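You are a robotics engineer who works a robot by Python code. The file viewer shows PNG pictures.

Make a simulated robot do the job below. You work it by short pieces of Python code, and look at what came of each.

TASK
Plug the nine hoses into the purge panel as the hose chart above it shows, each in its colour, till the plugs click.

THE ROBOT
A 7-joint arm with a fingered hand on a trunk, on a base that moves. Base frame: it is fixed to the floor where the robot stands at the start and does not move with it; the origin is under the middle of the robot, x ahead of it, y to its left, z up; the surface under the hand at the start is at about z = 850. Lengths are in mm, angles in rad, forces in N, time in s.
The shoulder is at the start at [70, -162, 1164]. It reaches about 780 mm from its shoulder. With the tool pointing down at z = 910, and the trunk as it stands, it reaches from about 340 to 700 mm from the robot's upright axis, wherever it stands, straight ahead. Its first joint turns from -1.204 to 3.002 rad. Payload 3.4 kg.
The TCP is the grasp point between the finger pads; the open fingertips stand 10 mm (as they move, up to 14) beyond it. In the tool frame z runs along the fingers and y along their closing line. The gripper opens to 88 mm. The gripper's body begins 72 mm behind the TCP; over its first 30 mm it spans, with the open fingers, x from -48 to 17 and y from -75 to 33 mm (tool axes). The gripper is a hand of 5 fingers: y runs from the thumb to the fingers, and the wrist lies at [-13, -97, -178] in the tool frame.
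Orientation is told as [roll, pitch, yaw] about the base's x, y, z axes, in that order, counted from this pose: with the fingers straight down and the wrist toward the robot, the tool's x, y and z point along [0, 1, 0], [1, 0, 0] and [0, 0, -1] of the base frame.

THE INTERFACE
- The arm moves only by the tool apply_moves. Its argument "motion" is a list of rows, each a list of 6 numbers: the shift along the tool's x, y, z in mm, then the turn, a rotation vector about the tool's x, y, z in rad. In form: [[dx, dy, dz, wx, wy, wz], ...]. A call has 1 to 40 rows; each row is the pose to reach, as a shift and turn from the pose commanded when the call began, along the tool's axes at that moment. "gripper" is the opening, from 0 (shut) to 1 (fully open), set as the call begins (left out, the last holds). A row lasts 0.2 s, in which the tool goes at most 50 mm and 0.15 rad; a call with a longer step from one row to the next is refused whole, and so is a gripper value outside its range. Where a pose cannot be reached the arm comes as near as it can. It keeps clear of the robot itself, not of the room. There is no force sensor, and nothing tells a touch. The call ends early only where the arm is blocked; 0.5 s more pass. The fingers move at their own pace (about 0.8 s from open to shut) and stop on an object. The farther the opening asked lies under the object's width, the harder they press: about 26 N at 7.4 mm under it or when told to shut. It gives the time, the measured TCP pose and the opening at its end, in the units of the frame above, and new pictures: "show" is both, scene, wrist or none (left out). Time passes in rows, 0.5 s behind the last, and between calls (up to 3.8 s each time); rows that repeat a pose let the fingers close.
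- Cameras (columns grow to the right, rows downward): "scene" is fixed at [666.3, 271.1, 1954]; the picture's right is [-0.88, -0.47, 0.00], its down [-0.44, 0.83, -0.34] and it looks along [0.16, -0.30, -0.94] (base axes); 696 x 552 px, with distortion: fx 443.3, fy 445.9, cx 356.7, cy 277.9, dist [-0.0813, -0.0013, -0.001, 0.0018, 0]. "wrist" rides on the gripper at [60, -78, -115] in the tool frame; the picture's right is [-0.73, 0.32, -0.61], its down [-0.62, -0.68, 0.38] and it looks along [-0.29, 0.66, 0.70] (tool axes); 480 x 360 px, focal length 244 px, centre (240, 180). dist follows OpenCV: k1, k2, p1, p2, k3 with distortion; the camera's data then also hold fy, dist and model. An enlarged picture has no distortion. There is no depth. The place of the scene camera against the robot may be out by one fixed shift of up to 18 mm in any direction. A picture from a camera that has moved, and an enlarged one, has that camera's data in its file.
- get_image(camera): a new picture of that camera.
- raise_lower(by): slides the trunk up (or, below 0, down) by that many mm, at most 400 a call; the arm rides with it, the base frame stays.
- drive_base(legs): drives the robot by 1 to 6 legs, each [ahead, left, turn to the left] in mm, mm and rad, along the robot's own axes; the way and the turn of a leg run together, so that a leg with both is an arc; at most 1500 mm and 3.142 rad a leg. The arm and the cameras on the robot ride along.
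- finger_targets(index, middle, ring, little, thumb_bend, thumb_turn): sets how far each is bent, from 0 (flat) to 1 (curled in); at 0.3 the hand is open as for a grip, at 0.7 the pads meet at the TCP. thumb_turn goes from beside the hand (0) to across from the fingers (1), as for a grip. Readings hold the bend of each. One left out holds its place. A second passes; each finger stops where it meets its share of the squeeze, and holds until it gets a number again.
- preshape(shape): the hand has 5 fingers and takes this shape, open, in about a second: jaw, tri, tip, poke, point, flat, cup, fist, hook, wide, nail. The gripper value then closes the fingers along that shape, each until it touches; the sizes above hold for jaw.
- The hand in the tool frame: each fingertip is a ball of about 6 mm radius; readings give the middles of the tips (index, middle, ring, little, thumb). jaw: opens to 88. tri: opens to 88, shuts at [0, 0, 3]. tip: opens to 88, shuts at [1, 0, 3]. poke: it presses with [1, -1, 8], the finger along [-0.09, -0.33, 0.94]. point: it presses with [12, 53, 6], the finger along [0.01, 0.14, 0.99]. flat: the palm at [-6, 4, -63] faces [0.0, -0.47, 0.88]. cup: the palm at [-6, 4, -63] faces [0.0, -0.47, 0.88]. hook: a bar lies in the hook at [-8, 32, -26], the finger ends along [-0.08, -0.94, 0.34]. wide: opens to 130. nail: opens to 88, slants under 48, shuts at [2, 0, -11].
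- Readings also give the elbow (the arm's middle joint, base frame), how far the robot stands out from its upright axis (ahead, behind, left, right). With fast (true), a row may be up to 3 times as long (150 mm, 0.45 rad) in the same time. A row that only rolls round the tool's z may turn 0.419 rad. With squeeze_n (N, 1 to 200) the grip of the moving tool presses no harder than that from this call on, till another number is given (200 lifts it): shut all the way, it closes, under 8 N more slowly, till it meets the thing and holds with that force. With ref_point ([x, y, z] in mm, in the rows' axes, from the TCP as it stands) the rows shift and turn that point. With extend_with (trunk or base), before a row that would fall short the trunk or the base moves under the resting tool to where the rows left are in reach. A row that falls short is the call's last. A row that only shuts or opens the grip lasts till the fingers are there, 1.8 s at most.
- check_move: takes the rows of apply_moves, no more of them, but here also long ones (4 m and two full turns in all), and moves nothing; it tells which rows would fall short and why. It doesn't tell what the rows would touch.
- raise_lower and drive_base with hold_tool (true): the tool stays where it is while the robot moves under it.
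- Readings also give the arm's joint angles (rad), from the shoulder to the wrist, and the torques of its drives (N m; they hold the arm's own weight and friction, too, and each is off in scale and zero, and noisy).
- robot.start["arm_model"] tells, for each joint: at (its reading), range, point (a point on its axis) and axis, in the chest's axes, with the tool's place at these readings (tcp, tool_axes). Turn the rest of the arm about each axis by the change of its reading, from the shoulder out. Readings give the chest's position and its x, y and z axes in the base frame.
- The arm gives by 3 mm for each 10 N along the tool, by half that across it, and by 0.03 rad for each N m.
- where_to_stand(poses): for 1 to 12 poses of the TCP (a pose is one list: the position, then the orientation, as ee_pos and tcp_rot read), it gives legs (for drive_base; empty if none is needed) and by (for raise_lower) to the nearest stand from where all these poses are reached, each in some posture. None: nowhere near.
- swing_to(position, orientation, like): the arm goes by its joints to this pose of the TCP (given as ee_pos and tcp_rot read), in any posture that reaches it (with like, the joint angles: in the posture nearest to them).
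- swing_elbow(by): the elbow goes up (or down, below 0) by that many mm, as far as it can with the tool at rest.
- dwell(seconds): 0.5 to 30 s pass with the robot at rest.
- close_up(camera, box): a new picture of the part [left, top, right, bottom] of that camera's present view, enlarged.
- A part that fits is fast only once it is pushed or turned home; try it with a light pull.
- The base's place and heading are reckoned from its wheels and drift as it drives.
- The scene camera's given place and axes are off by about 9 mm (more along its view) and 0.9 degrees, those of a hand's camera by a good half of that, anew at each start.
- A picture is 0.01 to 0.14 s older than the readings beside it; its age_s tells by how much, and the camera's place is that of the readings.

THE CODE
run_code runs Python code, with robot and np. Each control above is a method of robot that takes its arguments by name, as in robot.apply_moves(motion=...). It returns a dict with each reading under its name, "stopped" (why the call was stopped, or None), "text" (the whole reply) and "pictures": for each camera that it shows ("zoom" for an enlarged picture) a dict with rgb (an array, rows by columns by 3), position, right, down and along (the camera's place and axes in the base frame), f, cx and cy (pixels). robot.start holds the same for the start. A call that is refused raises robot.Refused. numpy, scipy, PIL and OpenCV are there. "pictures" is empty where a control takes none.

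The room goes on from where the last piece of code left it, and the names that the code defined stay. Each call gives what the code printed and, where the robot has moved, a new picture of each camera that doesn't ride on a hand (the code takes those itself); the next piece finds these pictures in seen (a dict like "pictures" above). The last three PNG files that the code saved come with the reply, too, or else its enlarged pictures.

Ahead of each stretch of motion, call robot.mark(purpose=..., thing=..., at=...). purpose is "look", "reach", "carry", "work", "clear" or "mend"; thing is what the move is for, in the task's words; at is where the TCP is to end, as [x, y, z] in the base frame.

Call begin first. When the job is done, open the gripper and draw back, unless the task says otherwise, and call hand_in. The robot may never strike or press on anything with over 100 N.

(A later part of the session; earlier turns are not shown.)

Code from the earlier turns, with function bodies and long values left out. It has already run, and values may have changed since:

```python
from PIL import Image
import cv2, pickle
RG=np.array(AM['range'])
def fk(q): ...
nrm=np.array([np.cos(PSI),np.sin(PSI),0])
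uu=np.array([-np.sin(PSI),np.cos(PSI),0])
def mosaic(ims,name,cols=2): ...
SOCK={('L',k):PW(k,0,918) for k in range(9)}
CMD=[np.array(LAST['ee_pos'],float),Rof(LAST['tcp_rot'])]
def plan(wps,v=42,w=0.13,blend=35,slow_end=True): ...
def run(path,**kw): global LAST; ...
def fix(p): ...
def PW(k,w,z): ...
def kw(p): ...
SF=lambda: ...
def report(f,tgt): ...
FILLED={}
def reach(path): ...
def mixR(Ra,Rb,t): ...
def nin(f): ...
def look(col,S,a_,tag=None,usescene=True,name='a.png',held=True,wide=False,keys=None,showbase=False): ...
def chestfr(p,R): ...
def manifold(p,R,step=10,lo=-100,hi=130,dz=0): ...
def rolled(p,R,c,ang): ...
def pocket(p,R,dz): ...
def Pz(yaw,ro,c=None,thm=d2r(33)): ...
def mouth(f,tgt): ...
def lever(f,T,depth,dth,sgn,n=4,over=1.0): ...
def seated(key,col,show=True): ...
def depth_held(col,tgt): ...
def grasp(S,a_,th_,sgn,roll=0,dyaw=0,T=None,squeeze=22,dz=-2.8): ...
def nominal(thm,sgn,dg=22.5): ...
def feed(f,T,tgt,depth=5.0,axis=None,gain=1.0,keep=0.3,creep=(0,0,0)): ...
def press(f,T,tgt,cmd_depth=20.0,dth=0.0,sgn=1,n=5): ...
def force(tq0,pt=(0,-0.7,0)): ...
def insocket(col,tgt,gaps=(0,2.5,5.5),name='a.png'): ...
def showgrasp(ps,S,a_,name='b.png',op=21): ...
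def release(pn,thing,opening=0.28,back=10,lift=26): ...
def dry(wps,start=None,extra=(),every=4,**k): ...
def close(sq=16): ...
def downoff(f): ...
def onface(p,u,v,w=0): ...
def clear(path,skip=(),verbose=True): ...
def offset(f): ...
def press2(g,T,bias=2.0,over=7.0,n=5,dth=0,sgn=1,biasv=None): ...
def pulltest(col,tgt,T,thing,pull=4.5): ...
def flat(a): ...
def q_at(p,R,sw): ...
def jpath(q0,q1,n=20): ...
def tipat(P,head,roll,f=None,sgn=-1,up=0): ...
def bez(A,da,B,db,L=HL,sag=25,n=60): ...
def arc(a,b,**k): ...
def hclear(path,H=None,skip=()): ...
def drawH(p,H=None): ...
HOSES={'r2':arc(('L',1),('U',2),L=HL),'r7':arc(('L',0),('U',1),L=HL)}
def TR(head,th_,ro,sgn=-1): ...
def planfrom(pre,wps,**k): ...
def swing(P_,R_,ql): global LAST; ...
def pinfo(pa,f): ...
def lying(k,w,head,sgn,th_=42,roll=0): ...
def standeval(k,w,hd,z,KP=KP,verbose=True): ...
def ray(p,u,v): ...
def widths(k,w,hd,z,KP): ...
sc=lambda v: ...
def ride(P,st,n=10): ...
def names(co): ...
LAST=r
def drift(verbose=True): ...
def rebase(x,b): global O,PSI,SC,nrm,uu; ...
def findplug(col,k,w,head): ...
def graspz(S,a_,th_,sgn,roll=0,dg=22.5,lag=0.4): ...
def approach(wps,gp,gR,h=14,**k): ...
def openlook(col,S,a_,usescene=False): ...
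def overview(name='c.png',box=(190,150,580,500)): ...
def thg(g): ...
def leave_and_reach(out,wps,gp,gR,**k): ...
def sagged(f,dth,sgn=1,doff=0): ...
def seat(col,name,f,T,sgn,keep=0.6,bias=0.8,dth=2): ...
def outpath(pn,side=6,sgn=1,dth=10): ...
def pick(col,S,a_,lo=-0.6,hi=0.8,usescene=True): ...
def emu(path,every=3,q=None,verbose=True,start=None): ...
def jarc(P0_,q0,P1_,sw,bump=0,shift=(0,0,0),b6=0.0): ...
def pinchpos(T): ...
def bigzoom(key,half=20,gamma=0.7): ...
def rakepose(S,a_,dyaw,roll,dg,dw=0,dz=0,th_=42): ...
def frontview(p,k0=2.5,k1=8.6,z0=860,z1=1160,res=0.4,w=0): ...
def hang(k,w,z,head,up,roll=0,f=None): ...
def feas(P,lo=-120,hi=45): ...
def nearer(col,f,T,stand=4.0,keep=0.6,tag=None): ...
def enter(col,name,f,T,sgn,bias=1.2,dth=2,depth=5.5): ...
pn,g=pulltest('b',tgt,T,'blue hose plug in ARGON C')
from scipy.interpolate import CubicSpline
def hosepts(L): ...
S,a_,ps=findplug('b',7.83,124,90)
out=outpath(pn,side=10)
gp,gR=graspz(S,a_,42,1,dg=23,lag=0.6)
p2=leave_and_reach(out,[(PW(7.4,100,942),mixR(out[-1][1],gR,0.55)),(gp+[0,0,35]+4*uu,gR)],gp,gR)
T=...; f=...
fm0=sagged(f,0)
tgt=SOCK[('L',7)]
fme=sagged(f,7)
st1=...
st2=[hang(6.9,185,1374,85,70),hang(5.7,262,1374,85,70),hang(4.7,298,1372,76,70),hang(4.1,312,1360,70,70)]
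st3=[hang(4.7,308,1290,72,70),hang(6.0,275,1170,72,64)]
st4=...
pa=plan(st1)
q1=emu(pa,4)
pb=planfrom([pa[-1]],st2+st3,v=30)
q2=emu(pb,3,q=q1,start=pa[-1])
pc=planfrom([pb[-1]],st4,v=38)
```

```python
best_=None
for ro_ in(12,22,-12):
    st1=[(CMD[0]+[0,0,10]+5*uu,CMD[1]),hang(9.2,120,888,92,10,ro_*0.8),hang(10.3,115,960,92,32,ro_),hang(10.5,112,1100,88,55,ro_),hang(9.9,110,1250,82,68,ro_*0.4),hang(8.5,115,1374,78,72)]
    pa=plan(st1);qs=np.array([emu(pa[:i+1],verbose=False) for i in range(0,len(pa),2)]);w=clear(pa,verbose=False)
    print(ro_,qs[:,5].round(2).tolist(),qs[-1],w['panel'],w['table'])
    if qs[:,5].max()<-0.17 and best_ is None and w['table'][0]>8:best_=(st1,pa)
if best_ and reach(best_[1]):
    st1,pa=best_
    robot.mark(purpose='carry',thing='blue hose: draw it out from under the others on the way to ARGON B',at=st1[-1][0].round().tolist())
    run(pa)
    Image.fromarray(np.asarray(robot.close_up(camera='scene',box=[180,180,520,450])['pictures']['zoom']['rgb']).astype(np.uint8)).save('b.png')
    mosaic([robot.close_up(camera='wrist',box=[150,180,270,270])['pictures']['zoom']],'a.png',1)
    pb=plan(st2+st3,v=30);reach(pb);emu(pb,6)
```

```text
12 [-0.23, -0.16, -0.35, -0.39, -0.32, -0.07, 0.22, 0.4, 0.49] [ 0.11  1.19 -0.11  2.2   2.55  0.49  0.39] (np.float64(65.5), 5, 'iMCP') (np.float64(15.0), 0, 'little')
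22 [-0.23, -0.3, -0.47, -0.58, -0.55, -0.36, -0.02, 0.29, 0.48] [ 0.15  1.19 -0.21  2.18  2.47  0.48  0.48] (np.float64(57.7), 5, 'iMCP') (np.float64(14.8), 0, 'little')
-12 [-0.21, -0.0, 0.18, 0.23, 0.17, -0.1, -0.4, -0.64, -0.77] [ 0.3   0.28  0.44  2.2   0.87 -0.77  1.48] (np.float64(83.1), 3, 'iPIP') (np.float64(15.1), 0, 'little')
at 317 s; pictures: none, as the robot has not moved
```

```python
ro_=-5
st1=[(CMD[0]+[0,0,10]+5*uu,CMD[1]),hang(9.2,120,888,90,10,ro_*0.8),hang(10.3,115,960,88,32,ro_),hang(10.5,112,1100,84,55,ro_),hang(9.9,110,1250,80,68,ro_*0.4),hang(8.5,115,1374,78,72)]
pa=plan(st1);clear(pa);qe=emu(pa,6)
if reach(pa) and qe[5]<-0.5:
    robot.mark(purpose='carry',thing='blue hose: draw it out from under the others on the way to ARGON B',at=st1[-1][0].round().tolist())
    run(pa)
    Image.fromarray(np.asarray(robot.close_up(camera='scene',box=[180,180,520,450])['pictures']['zoom']['rgb']).astype(np.uint8)).save('b.png')
    mosaic([robot.close_up(camera='wrist',box=[150,180,270,270])['pictures']['zoom']],'a.png',1)
    pb=plan(st2+st3,v=30);reach(pb);emu(pb,6)
```

```text
17 rows {'panel': (82.7, 3, 'iPIP'), 'table': (15.2, 0, 'little'), 'plugs': (47.4, 0, 'palmL', ('L', 6))}
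  row 6 [ 0.16  0.61 -0.49  1.42  0.92  0.11  1.09] err 0.0 swivel -34
  row 12 [ 0.12  0.24  0.1   1.92  0.92 -0.29  1.15] err 0.0 swivel -75
  row 17 [ 0.29  0.3   0.43  2.2   0.86 -0.75  1.5 ] err 0.0 swivel -82
  least margin 0.31
every row is in reach
t 320.6 pos [878.5, 271.4, 1339.5] err [2.95 1.3  1.78] [-0.002, 0.001, 0.001] gap 12.3 q [0.29, 0.33, 0.4, 2.2, 0.84, -0.72, 1.55] chest z 1322.8 stopped None
every row is in reach
  row 6 [-0.19  0.49  0.98  2.34  1.65 -0.79  1.31] err 0.0 swivel -65
  row 12 [-0.4   0.26  1.62  2.32  2.06 -1.06  1.13] err 0.0 swivel -67
  row 18 [-0.25 -0.12  1.37  2.25  1.93 -1.21  0.63] err 0.0 swivel -72
  row 21 [-0.22 -0.22  1.26  2.17  1.84 -1.23  0.43] err 0.0 swivel -77
  least margin 0.14
at 323 s; pictures: scene, b.png, a.png
```

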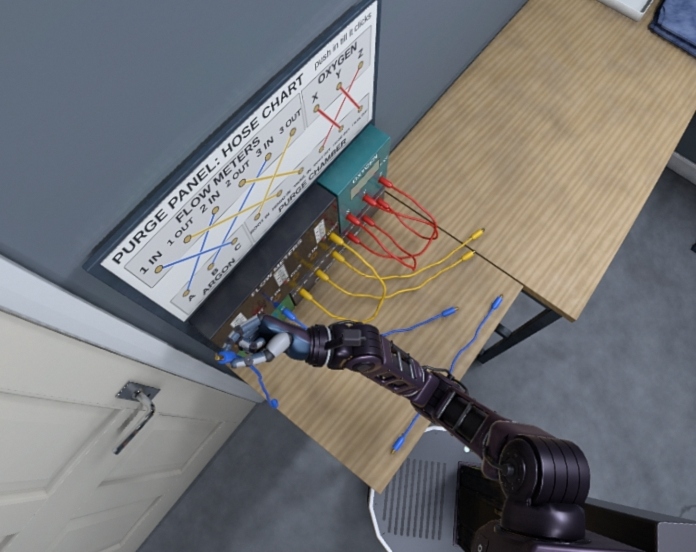

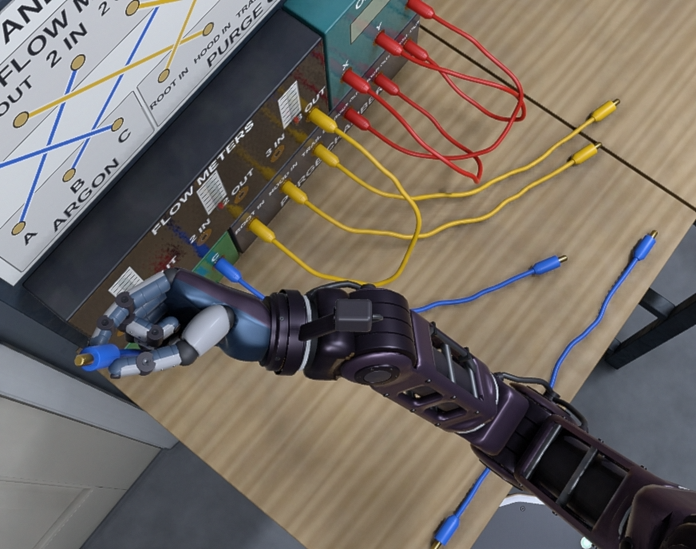

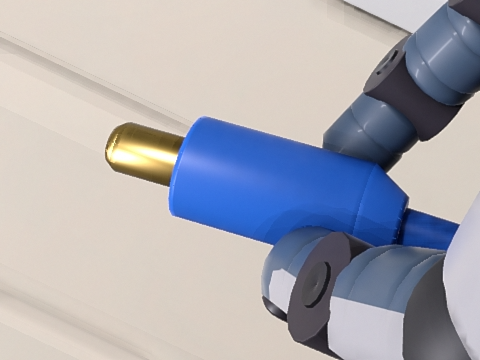

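```python
f,T,fx=look('b',fm0,None,wide=True,showbase=True,usescene=True);print('offset',offset(f))
ims=[robot.close_up(camera='scene',box=[230,340,350,435])['pictures']['zoom'] for i in range(6)]
mosaic([cv2.resize(np.asarray(i['rgb']).astype(np.uint8),None,fx=0.5,fy=0.5) for i in ims],'b.png',3)
```

```text
sockets 0 d [-0.83 -0.14  0.36  0.25 -0.88  0.17] rms 0.00 T-CMD [ 2.47  0.63 -0.31] [-0.005, -0.001, -0.001]
S [ 881.44  281.1  1362.29] ['202/250', '27/91'] R 7.96 | tool a [ 0.78 -0.08  0.62] theta 38.4 dg 24.7 tips beyond axis -2.6 gap 12.3 sd [0.11 0.09 0.07 0.41 0.53]
offset -2.333622327425457
at 336 s; pictures: a.png, b.png
```

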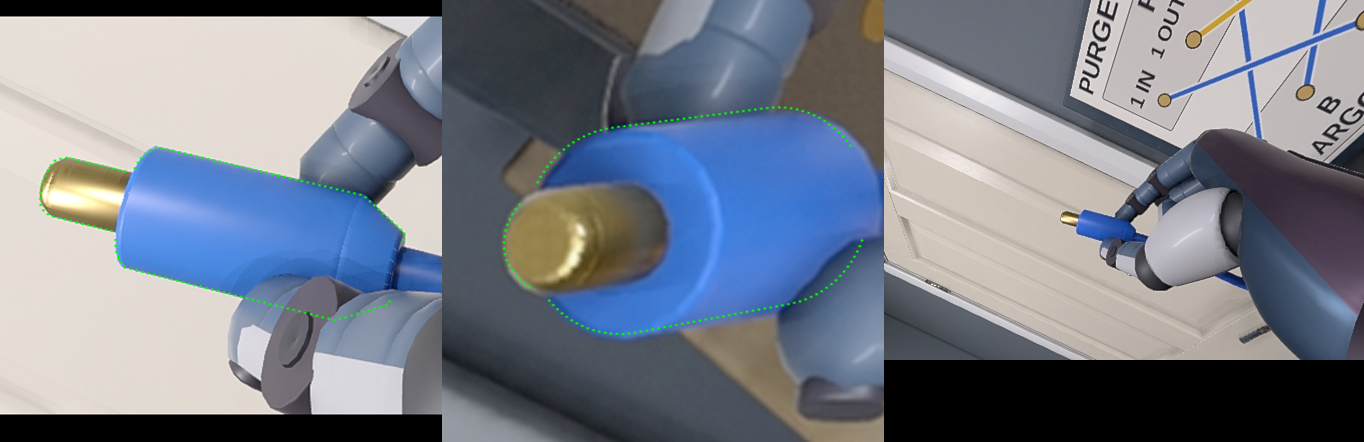

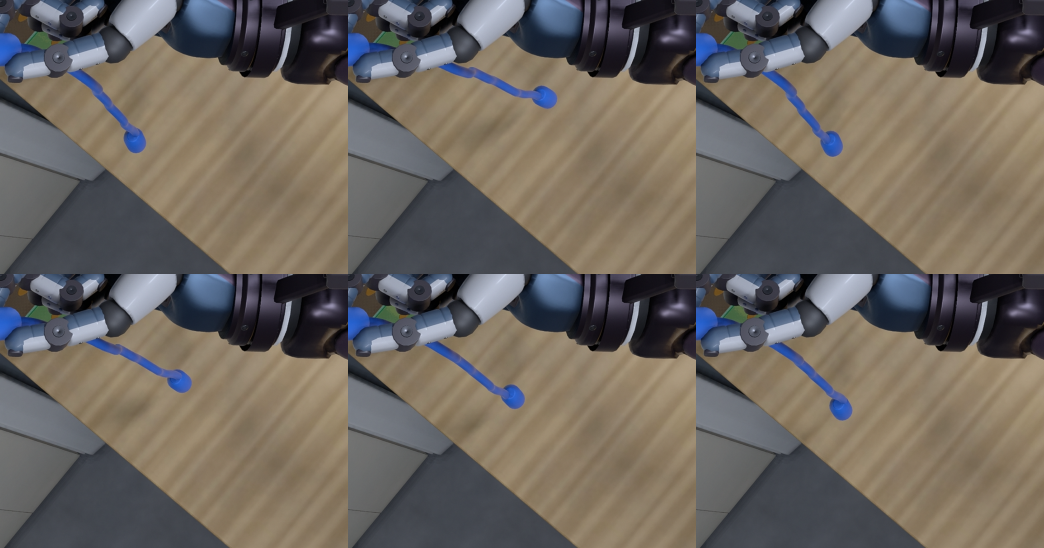

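```python
import inspect
names="PW kw TR toolR mixR updir tipat nominal sagged hang feas plan planfrom run dry reach clear hclear emu manifold q_at jpath jarc swing scene_vis findplug showgrasp graspz approach leave_and_reach outpath openlook pick close look offset report nearer enter seat feed lever press2 insocket thg pinchpos pulltest seated bigzoom overview hosepts arc drawH drift rebase ride widths lying mosaic".split()
overview('c.png')
p=robot.get_image(camera='scene')['pictures']['scene'];Image.fromarray(np.asarray(p['rgb']).astype(np.uint8)).resize((1044,828)).save('b.png')
st2=[hang(6.9,185,1374,85,70),hang(5.7,262,1374,85,70),hang(4.7,298,1372,76,70),hang(4.1,312,1360,70,70)]
st3=[hang(4.7,308,1290,72,70),hang(6.0,275,1170,72,64)]
pb,ok=dry(st2+st3,v=30);hclear(pb)
print(fm0,fme)
```

```text
21 rows {'panel': (139.4, 0, 'iPIP'), 'table': (177.6, 20, 'wrist'), 'plugs': (247.3, 20, 'palmL', ('U', 3))}
every row is in reach
  row 4 [-0.05  0.52  0.74  2.3   1.38 -0.71  1.42] err 0.0 swivel -66
  row 8 [-0.29  0.42  1.22  2.37  1.86 -0.91  1.24] err 0.0 swivel -66
  row 12 [-0.4   0.26  1.62  2.32  2.06 -1.06  1.13] err 0.0 swivel -67
  row 16 [-0.3  -0.01  1.48  2.29  2.01 -1.18  0.81] err 0.0 swivel -70
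  row 20 [-0.22 -0.2   1.28  2.19  1.86 -1.23  0.47] err 0.0 swivel -76
  row 21 [-0.22 -0.22  1.26  2.17  1.84 -1.23  0.43] err 0.0 swivel -77
  least margin 0.14
hoses {'r2': (225.0, 20, 'palmL'), 'r7': (274.0, 20, 'wrist'), 'r4': (258.3, 20, 'wrist'), 'F': (156.2, 20, 'palmL'), 'tube3': (252.2, 4, 'palmL'), 'tube5': (196.3, 1, 'palmL'), 'tube7': (170.0, 0, 'palmL'), 'b1': (213.8, 20, 'wrist')}
{'St': array([18.82, -0.15, 18.35]), 'at': array([ 0.75, -0.02,  0.66]), 'theta': np.float64(0.7255895692641089)} {'St': array([20.63, -0.15, 16.04]), 'at': array([ 0.82, -0.02,  0.57]), 'theta': np.float64(0.6034165216245058)}
at 339 s; pictures: scene, c.png, b.png
```

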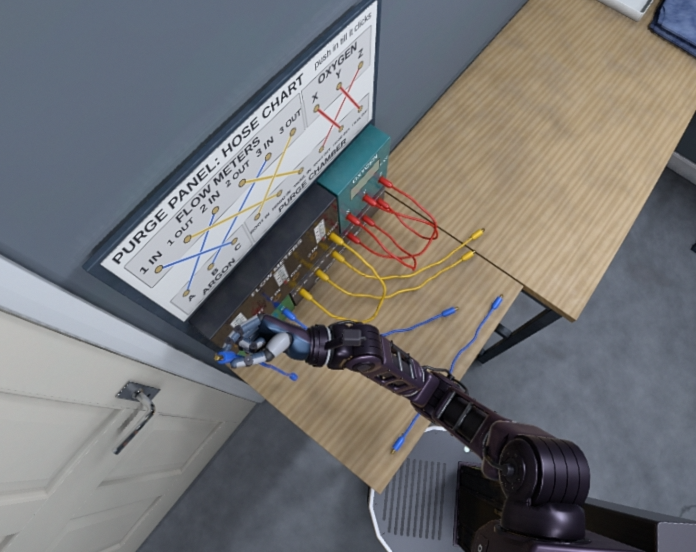

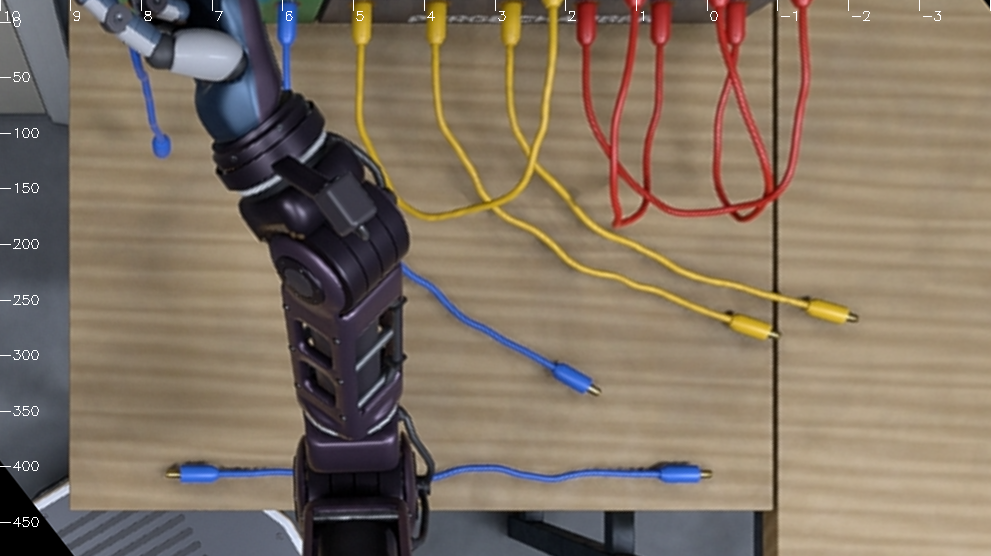

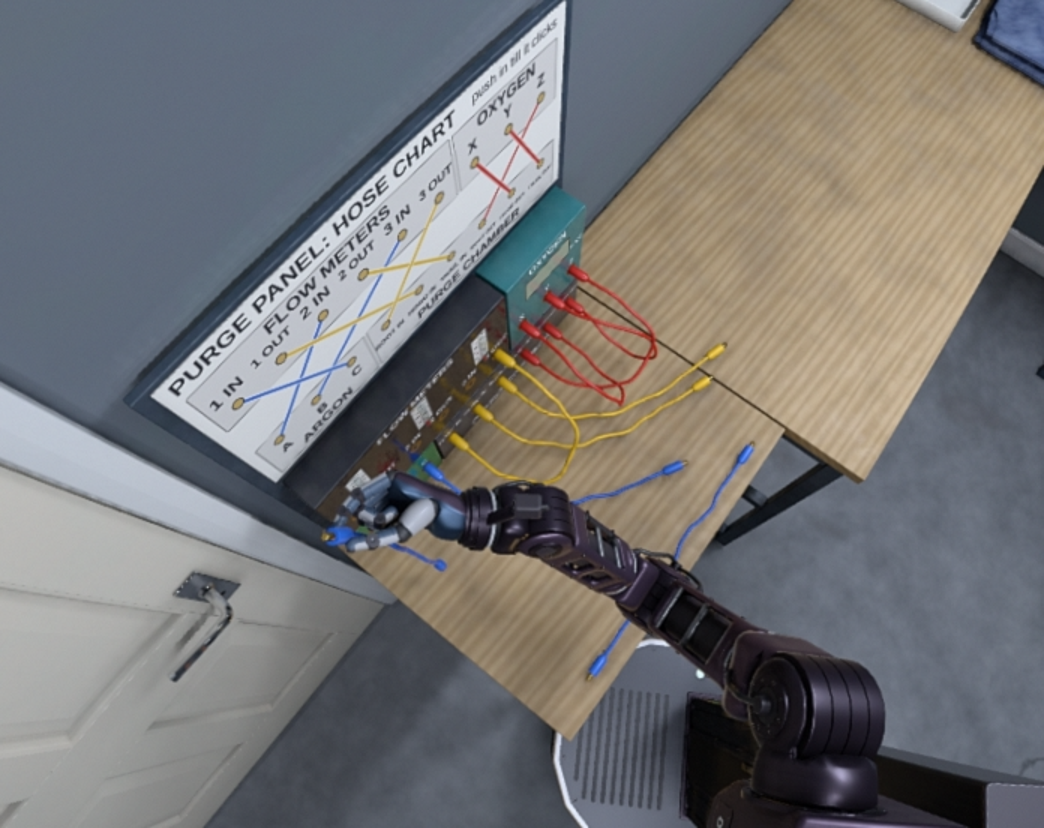

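```python
robot.mark(purpose='carry',thing='blue hose plug to ARGON B',at=(SOCK[('L',7)]-35*nrm).round().tolist())
r=run(pb)
overview('c.png')
fx=None
f,T,fx=look('b',f,None,showbase=True);print('offset',offset(f))
```

```text
t 344.3 pos [688.7, 139.0, 1133.0] err [ 1.51  2.21 -2.89] [-0.003, 0.003, -0.003] gap 12.8 q [-0.26, -0.21, 1.2, 2.18, 1.86, -1.17, 0.42] chest z 1320.7 stopped None
sockets 1 d [ 0.35  0.17 -0.41  0.49  2.28  0.34] rms 0.01 T-CMD [ 1.77  1.34 -2.94] [-0.004, 0.003, -0.005]
S [ 693.75  148.88 1156.41] ['198/255', '29/67'] R 7.90 | tool a [ 0.82 -0.05  0.58] theta 35.2 dg 24.0 tips beyond axis -1.3 gap 12.8 sd [0.17 0.12 0.07 0.55 0.8 ]
offset -1.0979659225120686
at 345 s; pictures: scene, c.png, a.png
```

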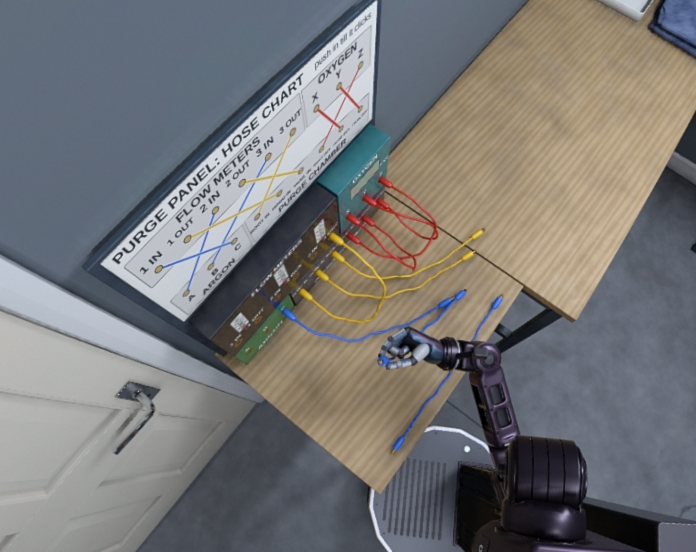

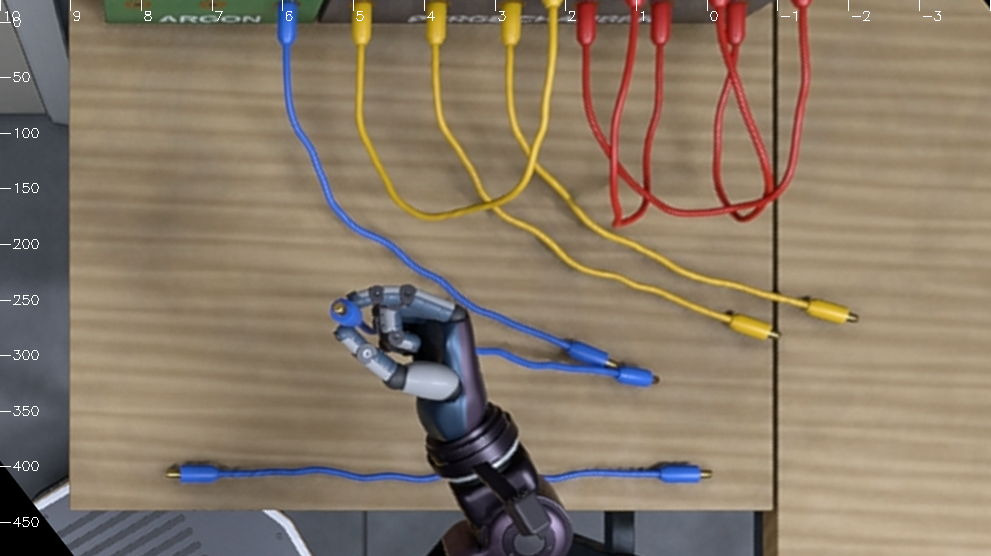

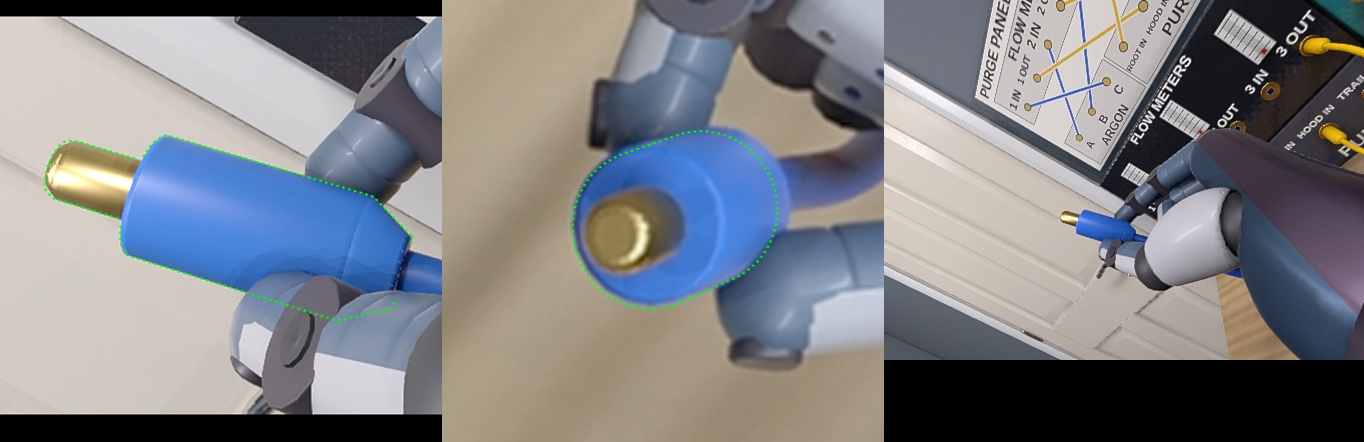

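```python
fm0=sagged(f,0);fme=sagged(f,2.0)
tgt=SOCK[('L',7)]
st4=[hang(7.2,205,1035,68,52,8),hang(7.55,110,945,34,28,22),tipat(PW(7.1,42,915),6,28,fme,1,up=10),tipat(tgt-14*nrm,0,28,fme,1,up=2)]
pb,ok=dry(st4,v=38,extra=[tipat(tgt+12*nrm,0,28,fme,1)],every=3);hclear(pb)
```

```text
17 rows {'panel': (42.0, 16, 'tTip'), 'table': (51.8, 15, 'iDIP'), 'plugs': (21.1, 16, 'iPIP', ('L', 6))}
every row is in reach
  row 3 [-0.21 -0.19  1.07  2.03  1.63 -1.16  0.28] err 0.0 swivel -81
  row 6 [-0.13 -0.2   0.94  1.91  1.27 -1.03  0.3 ] err 0.0 swivel -91
  row 9 [ 0.02 -0.3   0.88  1.9   0.64 -0.88  0.65] err 0.0 swivel -109
  row 12 [ 0.23 -0.35  0.89  1.83 -0.   -0.91  1.09] err 0.0 swivel -123
  row 15 [ 0.51 -0.34  0.97  1.63 -0.55 -1.04  1.45] err 0.0 swivel -134
  row 17 [ 0.64 -0.27  0.99  1.46 -0.75 -1.11  1.6 ] err 0.0 swivel -136
  least margin 0.05
hoses {'r2': (203.7, 4, 'wrist'), 'r7': (250.3, 3, 'wrist'), 'r4': (226.2, 4, 'wrist'), 'F': (64.2, 8, 'palmL'), 'tube3': (200.1, 16, 'iMCP'), 'tube5': (104.0, 16, 'cam'), 'tube7': (44.0, 16, 'cam'), 'b1': (18.9, 16, 'iPIP')}
at 345 s; pictures: scene
```

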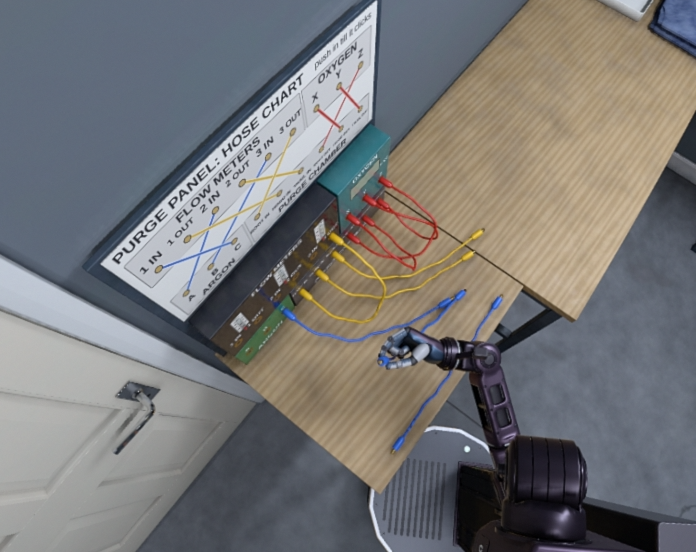

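```python
print(RG.T)
print(LAST['elbow'],kw(np.array(LAST['elbow'])))
Cx=np.array(LAST['chest axes']).T;c=np.array(LAST['chest position'])
q=np.array(LAST['joint angles']);prev=tuple(CMD)
for i,P in enumerate(pb):
    q=emu([P],q=q,verbose=False,start=prev);prev=P
    x,Rx,PP,A=fk(q);e=Cx@PP[3]+c;wv=Cx@PP[5]+c
    if i%2==0:print(i,q,'elbow',kw(e).round(1),round(e[2]),'wrist',kw(wv).round(1),round(wv[2]))
manifold(*pb[-1],lo=-180,hi=180)
print('shoulder',kw(Cx@PP[1]+c),(Cx@PP[1]+c)[2])
```

```text
[[-1.15 -0.4  -2.57  0.03 -2.86 -1.41 -3.  ]
 [ 2.97  2.57  2.57  2.51  2.86  1.41  3.  ]]
[346.2, 223.2, 1023.2] [  6.15 630.95]
0 [-0.26 -0.2   1.18  2.15  1.82 -1.17  0.39] elbow [  6.1 627. ] 1020 wrist [  3.8 416.9] 1068
2 [-0.21 -0.19  1.07  2.03  1.63 -1.16  0.28] elbow [  6.2 611.2] 1017 wrist [  4.1 386.1] 1038
4 [-0.15 -0.18  0.97  1.91  1.43 -1.09  0.23] elbow [  6.4 593.4] 1014 wrist [  4.6 357.3] 1014
6 [-0.09 -0.23  0.92  1.92  1.08 -0.96  0.41] elbow [  6.8 583.9] 1015 wrist [  5.2 342.5] 1015
8 [ 0.02 -0.3   0.88  1.9   0.64 -0.88  0.65] elbow [  7.3 564.4] 1019 wrist [  5.8 319.7] 1020
10 [ 0.16 -0.34  0.88  1.86  0.2  -0.88  0.94] elbow [  7.8 536.7] 1029 wrist [  6.4 290.3] 1032
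12 [ 0.31 -0.36  0.9   1.79 -0.19 -0.95  1.22] elbow [  8.2 501.1] 1043 wrist [  6.8 254.2] 1050
14 [ 0.51 -0.34  0.97  1.63 -0.55 -1.04  1.45] elbow [  8.5 452.3] 1068 wrist [  7.2 204.3] 1067
16 [ 0.64 -0.27  0.99  1.46 -0.75 -1.11  1.6 ] elbow [  8.6 413.3] 1087 wrist [  7.4 161.5] 1080
 -173 [ 1.04 -0.37  1.64  1.46 -0.98 -0.76  1.23] 0.03 elbow z 1168
 -163 [ 0.92 -0.37  1.46  1.46 -0.93 -0.86  1.33] 0.03 elbow z 1144
 -153 [ 0.81 -0.35  1.28  1.46 -0.87 -0.96  1.43] 0.05 elbow z 1121
 -143 [ 0.71 -0.31  1.11  1.46 -0.8  -1.06  1.53] 0.09 elbow z 1100
 -133 [ 0.61 -0.25  0.94  1.46 -0.72 -1.14  1.63] 0.15 elbow z 1081
 -123 [ 0.53 -0.18  0.79  1.46 -0.64 -1.22  1.74] 0.19 elbow z 1066
 -113 [ 0.46 -0.1   0.64  1.46 -0.55 -1.29  1.84] 0.12 elbow z 1054
 -103 [ 0.4  -0.01  0.5   1.46 -0.46 -1.35  1.96] 0.06 elbow z 1046
  -93 [ 0.36  0.08  0.36  1.46 -0.36 -1.4   2.07] 0.01 elbow z 1043
  -83 [ 0.32  0.19  0.23  1.46 -0.26 -1.44  2.19] -0.02 elbow z 1043
  -73 [ 0.31  0.29  0.09  1.46 -0.15 -1.46  2.32] -0.05 elbow z 1049
  -63 [ 0.3   0.4  -0.04  1.46 -0.04 -1.48  2.44] -0.06 elbow z 1058
  -53 [ 0.32  0.51 -0.19  1.46  0.07 -1.47  2.57] -0.06 elbow z 1071
  -43 [ 0.35  0.61 -0.34  1.46  0.18 -1.46  2.69] -0.04 elbow z 1087
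  -33 [ 0.41  0.71 -0.52  1.46  0.29 -1.43  2.82] -0.02 elbow z 1107
  -23 [ 0.49  0.79 -0.71  1.46  0.39 -1.39  2.94] 0.03 elbow z 1129
  -13 [ 0.61  0.87 -0.93  1.46  0.49 -1.33  3.05] -0.05 elbow z 1153
   -3 [ 0.76  0.92 -1.19  1.46  0.58 -1.27 -3.12] -0.12 elbow z 1177
    7 [ 0.93  0.95 -1.47  1.46  0.67 -1.2  -3.01] -0.01 elbow z 1202
   17 [ 1.11  0.94 -1.75  1.46  0.75 -1.12 -2.91] 0.09 elbow z 1226
   27 [ 1.28  0.91 -2.03  1.46  0.82 -1.03 -2.81] 0.19 elbow z 1250
   37 [ 1.42  0.85 -2.27  1.46  0.89 -0.93 -2.71] 0.29 elbow z 1271
   47 [ 1.53  0.77 -2.49  1.46  0.95 -0.84 -2.61] 0.08 elbow z 1289
   57 [ 1.61  0.68 -2.68  1.46  1.   -0.73 -2.51] -0.11 elbow z 1305
   67 [ 1.66  0.58 -2.84  1.46  1.04 -0.63 -2.41] -0.28 elbow z 1316
   77 [ 1.68  0.48 -2.99  1.46  1.06 -0.52 -2.29] -0.43 elbow z 1324
   87 [ 1.69  0.37 -3.14  1.46  1.06 -0.41 -2.16] -0.57 elbow z 1328
   97 [ 1.68  0.26  3.01  1.46  1.01 -0.3  -1.97] -0.45 elbow z 1327
  107 [ 1.66  0.16  2.88  1.46  0.84 -0.2  -1.67] -0.31 elbow z 1322
  117 [ 1.63  0.06  2.74  1.46  0.31 -0.13 -1.01] -0.18 elbow z 1313
  127 [ 1.58 -0.04  2.61  1.46 -0.52 -0.14 -0.05] -0.04 elbow z 1299
  137 [ 1.52 -0.13  2.46  1.46 -0.91 -0.23  0.47] 0.10 elbow z 1283
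  147 [ 1.44 -0.2   2.31  1.46 -1.03 -0.33  0.73] 0.20 elbow z 1263
  157 [ 1.36 -0.27  2.15  1.46 -1.07 -0.44  0.89] 0.13 elbow z 1241
  167 [ 1.26 -0.32  1.99  1.46 -1.06 -0.55  1.02] 0.08 elbow z 1218
  177 [ 1.15 -0.36  1.81  1.46 -1.03 -0.66  1.13] 0.04 elbow z 1193
shoulder [  6.19 550.47] 1320.8176524366559
at 345 s; pictures: none, as the robot has not moved
```

```python
r=run(pb)
TQ0=np.array(LAST['joint torques'])
f,T,fx=look('b',f,None,showbase=True);report(f,tgt);print('offset',offset(f))
overview('c.png');
```

```text
t 349.1 pos [925.2, 178.1, 910.9] err [-0.61 -1.14  0.56] [-0.001, 0.005, -0.001] gap 12.8 q [0.4, -0.02, 0.51, 1.46, -0.47, -1.35, 1.94] chest z 1322.7 stopped None
sockets 2 d [-0.17 -0.18  0.22  1.1   0.11 -1.33] rms 0.05 T-CMD [-0.14 -0.87 -1.47] [-0.001, 0.004, 0.002]
S [951.91 175.22 906.64] ['191/257', '16/88'] R 7.90 | tool a [ 0.84 -0.08  0.54] theta 32.9 dg 23.7 tips beyond axis -1.9 gap 12.8 sd [0.13 0.04 0.45 0.17 1.22]
tip from socket: left -0.26 up -1.48 depth -13.66 | axis left 1.5 up 2.9 deg
offset -1.4691542881402286
at 349 s; pictures: scene, a.png, c.png
```

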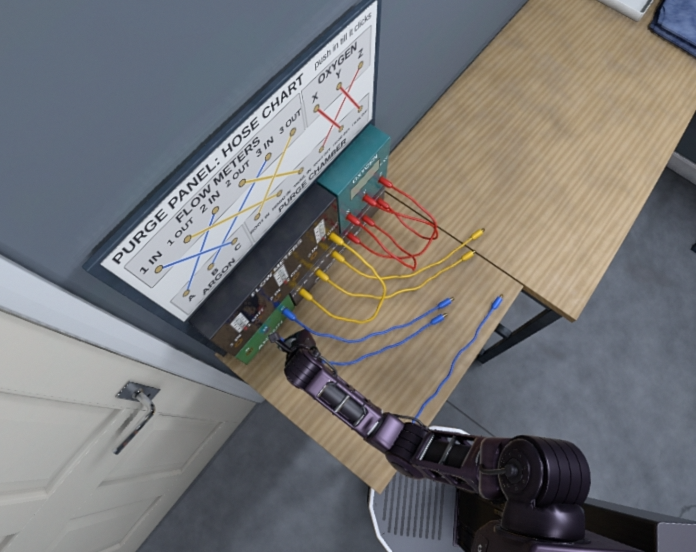

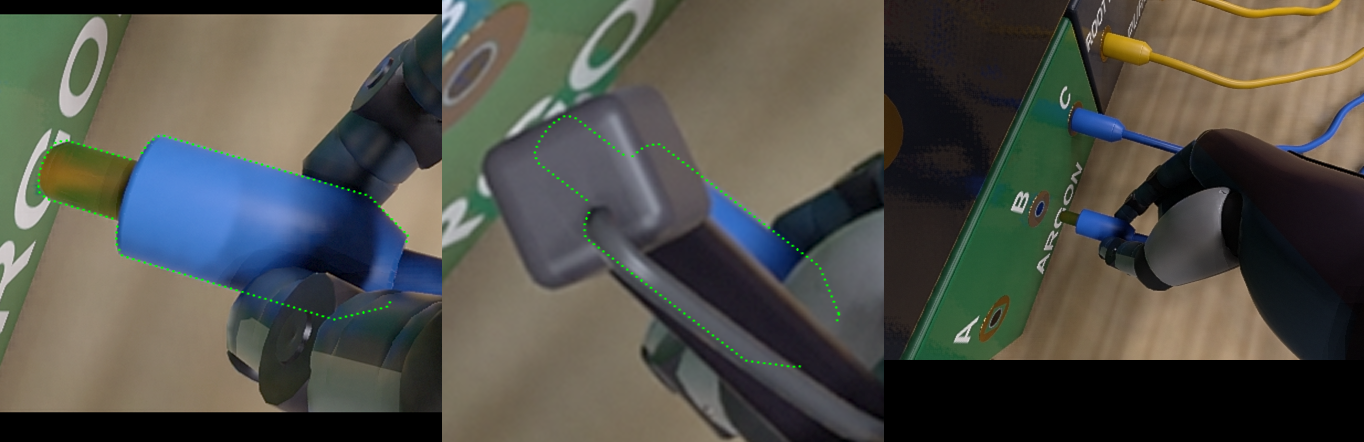

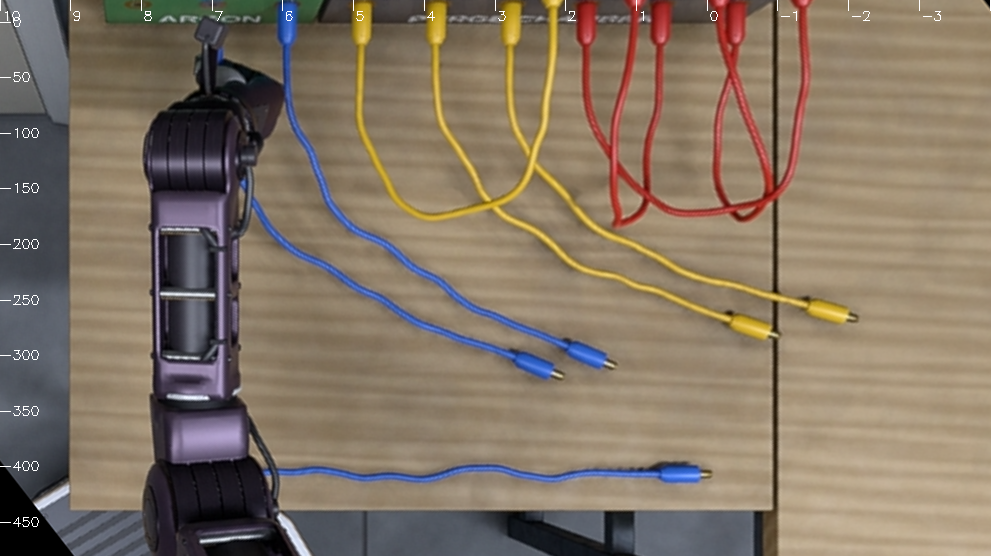

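```python
f,T=nearer('b',f,T)
```

```text
every row is in reach
t 349.9 pos [936.9, 178.0, 913.6] err [ 1.32 -0.48  0.43] [0.0, 0.006, 0.0] gap 11.7 q [0.47, -0.0, 0.52, 1.39, -0.49, -1.4, 1.96] chest z 1322.7 stopped None
sockets 2 d [ 0.32  0.33  0.21  0.02  0.57 -1.12] rms 0.02 T-CMD [-0.97 -0.21 -0.82] [-0.001, 0.003, 0.001]
S [960.83 174.73 908.66] ['202/255', '22/88'] R 7.94 | tool a [ 0.85 -0.1   0.52] theta 31.2 dg 24.2 tips beyond axis -2.1 gap 11.7 sd [0.11 0.04 0.49 0.16 1.14]
tip from socket: left 0.47 up 0.35 depth -4.77 | axis left 0.0 up 2.0 deg
offset -2.503299278506132
at 350 s; pictures: scene, a.png
```

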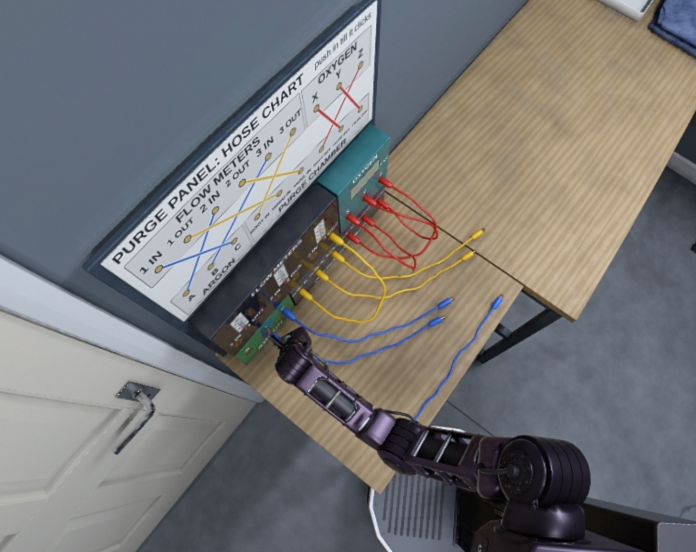

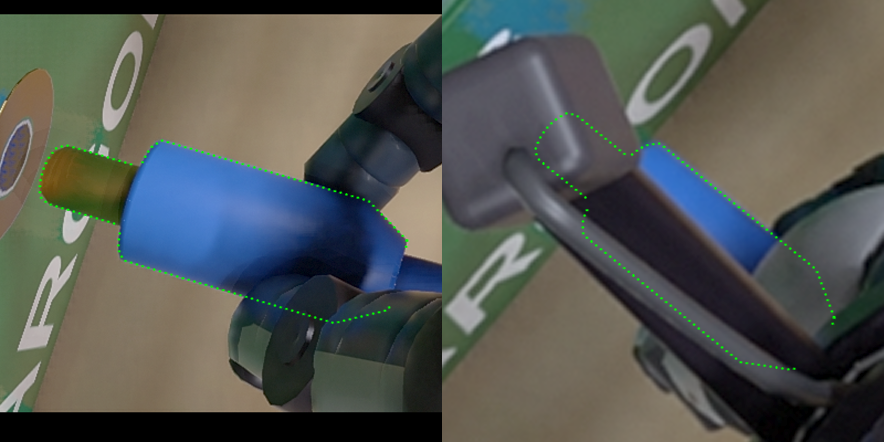

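```python
d=tgt-f['tip'];lat=d-nrm*(d@nrm);p0=CMD[0]+lat;go_=d@nrm
path=[(p0+(go_-1.5)*nrm,CMD[1]),(p0+(go_+2)*nrm,CMD[1]),(p0+(go_+5)*nrm,CMD[1]),(p0+(go_+7.5)*nrm,CMD[1])]
w=clear(path+[(path[-1][0]+9*nrm,path[-1][1])])
if reach(path+[(path[-1][0]+16*nrm,path[-1][1])]):
    robot.mark(purpose='work',thing='blue hose plug into ARGON B',at=(path[-1][0]+6*nrm).round().tolist())
    run(path)
    g,T=insocket('b',tgt,gaps=(3,6,9,12),name='b.png');print('theta %.1f offset %.2f'%(thg(g),offset(g)));pinchpos(T)
```

```text
5 rows {'panel': (10.2, 4, 'tTip'), 'table': (55.0, 4, 'iDIP'), 'plugs': (13.7, 4, 'iPIP', ('L', 6))}
every row is in reach
t 351.5 pos [946.2, 177.0, 911.7] err [-1.39  1.08 -1.12] [0.0, 0.006, 0.0] gap 9.8 q [0.51, 0.02, 0.52, 1.32, -0.5, -1.37, 1.97] chest z 1321.8 stopped None
gap 7.26 lean left -1.3 up 1.8 ['156/275', '19/87'] dg 23.2 lag [2.04 0.45 2.15] F [ 6.36  0.34 -0.88] [ 1.4 10.   3.2] [-0.2 -8.4  2.2]
theta 30.7 offset -1.27
pinch from socket axis: toward thumb 0.54 toward hand 0.21 depth -29.90
at 352 s; pictures: scene, b.png
```

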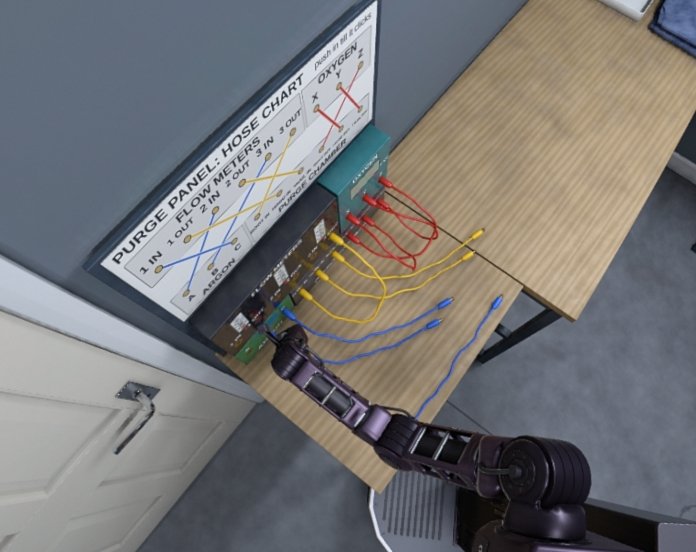

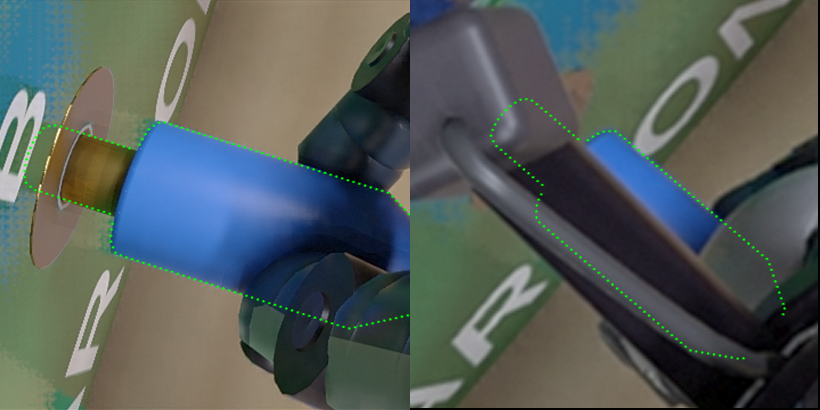

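```python
f2,T2,fx=look('b',g['S'],g['a'],showbase=True,held=False);report(f2,tgt);print('offset',offset(f2),f2['St'],g['St'],f['St'])
print(T2[0]-CMD[0],np.array(LAST['ee_pos'])-CMD[0],LAST['bend'])
pw=f2['pics'][0]
Image.fromarray((255*(np.asarray(pw['rgb'])/255.)**0.55).astype(np.uint8)).resize((960,int(960*pw['rgb'].shape[0]/pw['rgb'].shape[1]))).save('b.png')
```

```text
sockets 1 d [ 1.49  0.86 -0.29 -0.83  1.27 -1.04] rms 0.02 T-CMD [-2.09 -0.09 -2.15] [-0.001, 0.006, -0.002]
S [970.47 172.79 909.85] ['195/264', '19/89'] R 7.90 | tool a [ 0.88 -0.12  0.45] theta 27.0 dg 23.2 tips beyond axis -1.7 gap 9.8 sd [0.1  0.04 0.48 0.18 1.19]
tip from socket: left 0.01 up 2.45 depth 5.00 | axis left -0.8 up 6.2 deg
offset -1.6331234537344366 [20.24 -2.84 14.68] [19.65 -2.14 15.64] [20.12 -1.27 17.51]
[-2.09 -0.09 -2.15] [-1.39  1.08 -1.12] [0.66, 1.0, 1.0, 1.0, 0.67, 1.0]
at 352 s; pictures: a.png, b.png
```

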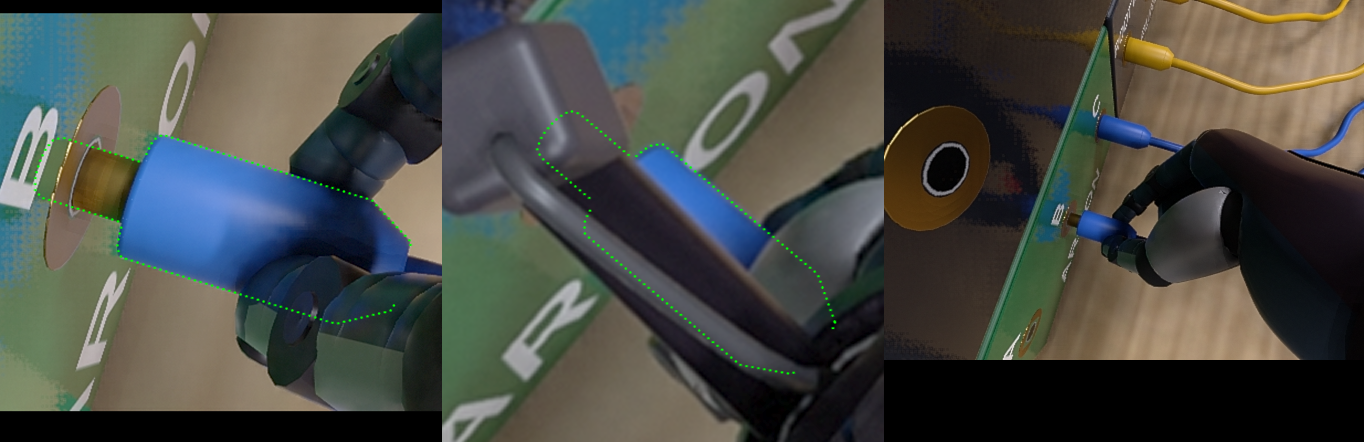

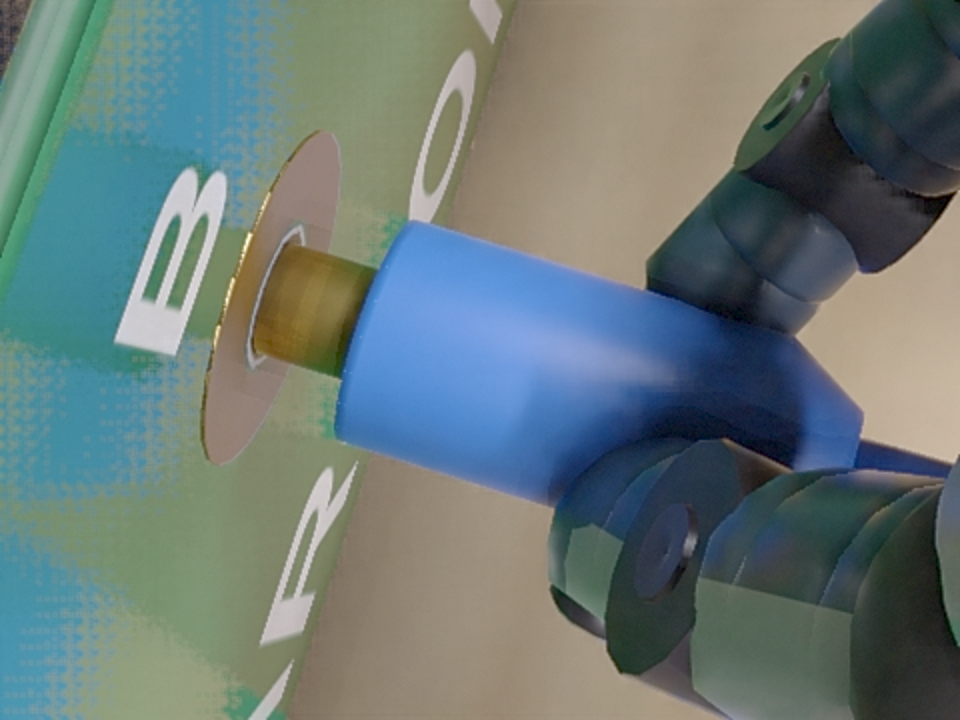

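```python
robot.mark(purpose='mend',thing='re-pinch the blue plug in ARGON B',at=CMD[0].round().tolist())
p_=CMD[0]-1.0*nrm
r=run([(p_,CMD[1])]*2,gripper=0.24)
g,T=insocket('b',tgt,gaps=(5,7,9),name='b.png');print('theta %.1f offset %.2f'%(thg(g),offset(g)));pinchpos(T)
f2,T2,fx=look('b',g['S'],g['a'],showbase=True,held=False);report(f2,tgt);print('offset',offset(f2),f2['St'],g['St'])
```

```text
t 353.1 pos [947.1, 175.9, 911.9] err [ 0.49 -0.19 -0.92] [0.0, 0.006, 0.0] gap 21.9 q [0.51, 0.02, 0.52, 1.32, -0.5, -1.37, 1.97] chest z 1322.0 stopped None
gap 6.78 lean left 0.5 up 5.0 ['199/274', '18/87'] dg 22.9 lag [-0.42 -0.08  1.62] F [ 0.6  -0.38 -0.21] [-0.1 16.6  2.5] [ -0.7 -17.4   2.2]
theta 28.7 offset -2.64
pinch from socket axis: toward thumb 1.25 toward hand 0.47 depth -28.44
sockets 1 d [ 0.54 -0.36  0.01  0.55  0.69 -0.28] rms 0.01 T-CMD [ 0.43  0.01 -1.62] [-0.001, 0.004, -0.0]
S [970.8  172.2  907.97] ['238/259', '24/89'] R 7.97 | tool a [ 0.88 -0.14  0.45] theta 27.3 dg 22.8 tips beyond axis -3.3 gap 21.9 sd [0.09 0.05 0.57 0.13 1.14]
tip from socket: left -0.22 up 0.65 depth 5.42 | axis left 0.5 up 6.6 deg
offset -3.2333248357483346 [18.62 -0.64 15.61] [18.66 -0.68 15.58]
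at 353 s; pictures: scene, b.png, a.png
```

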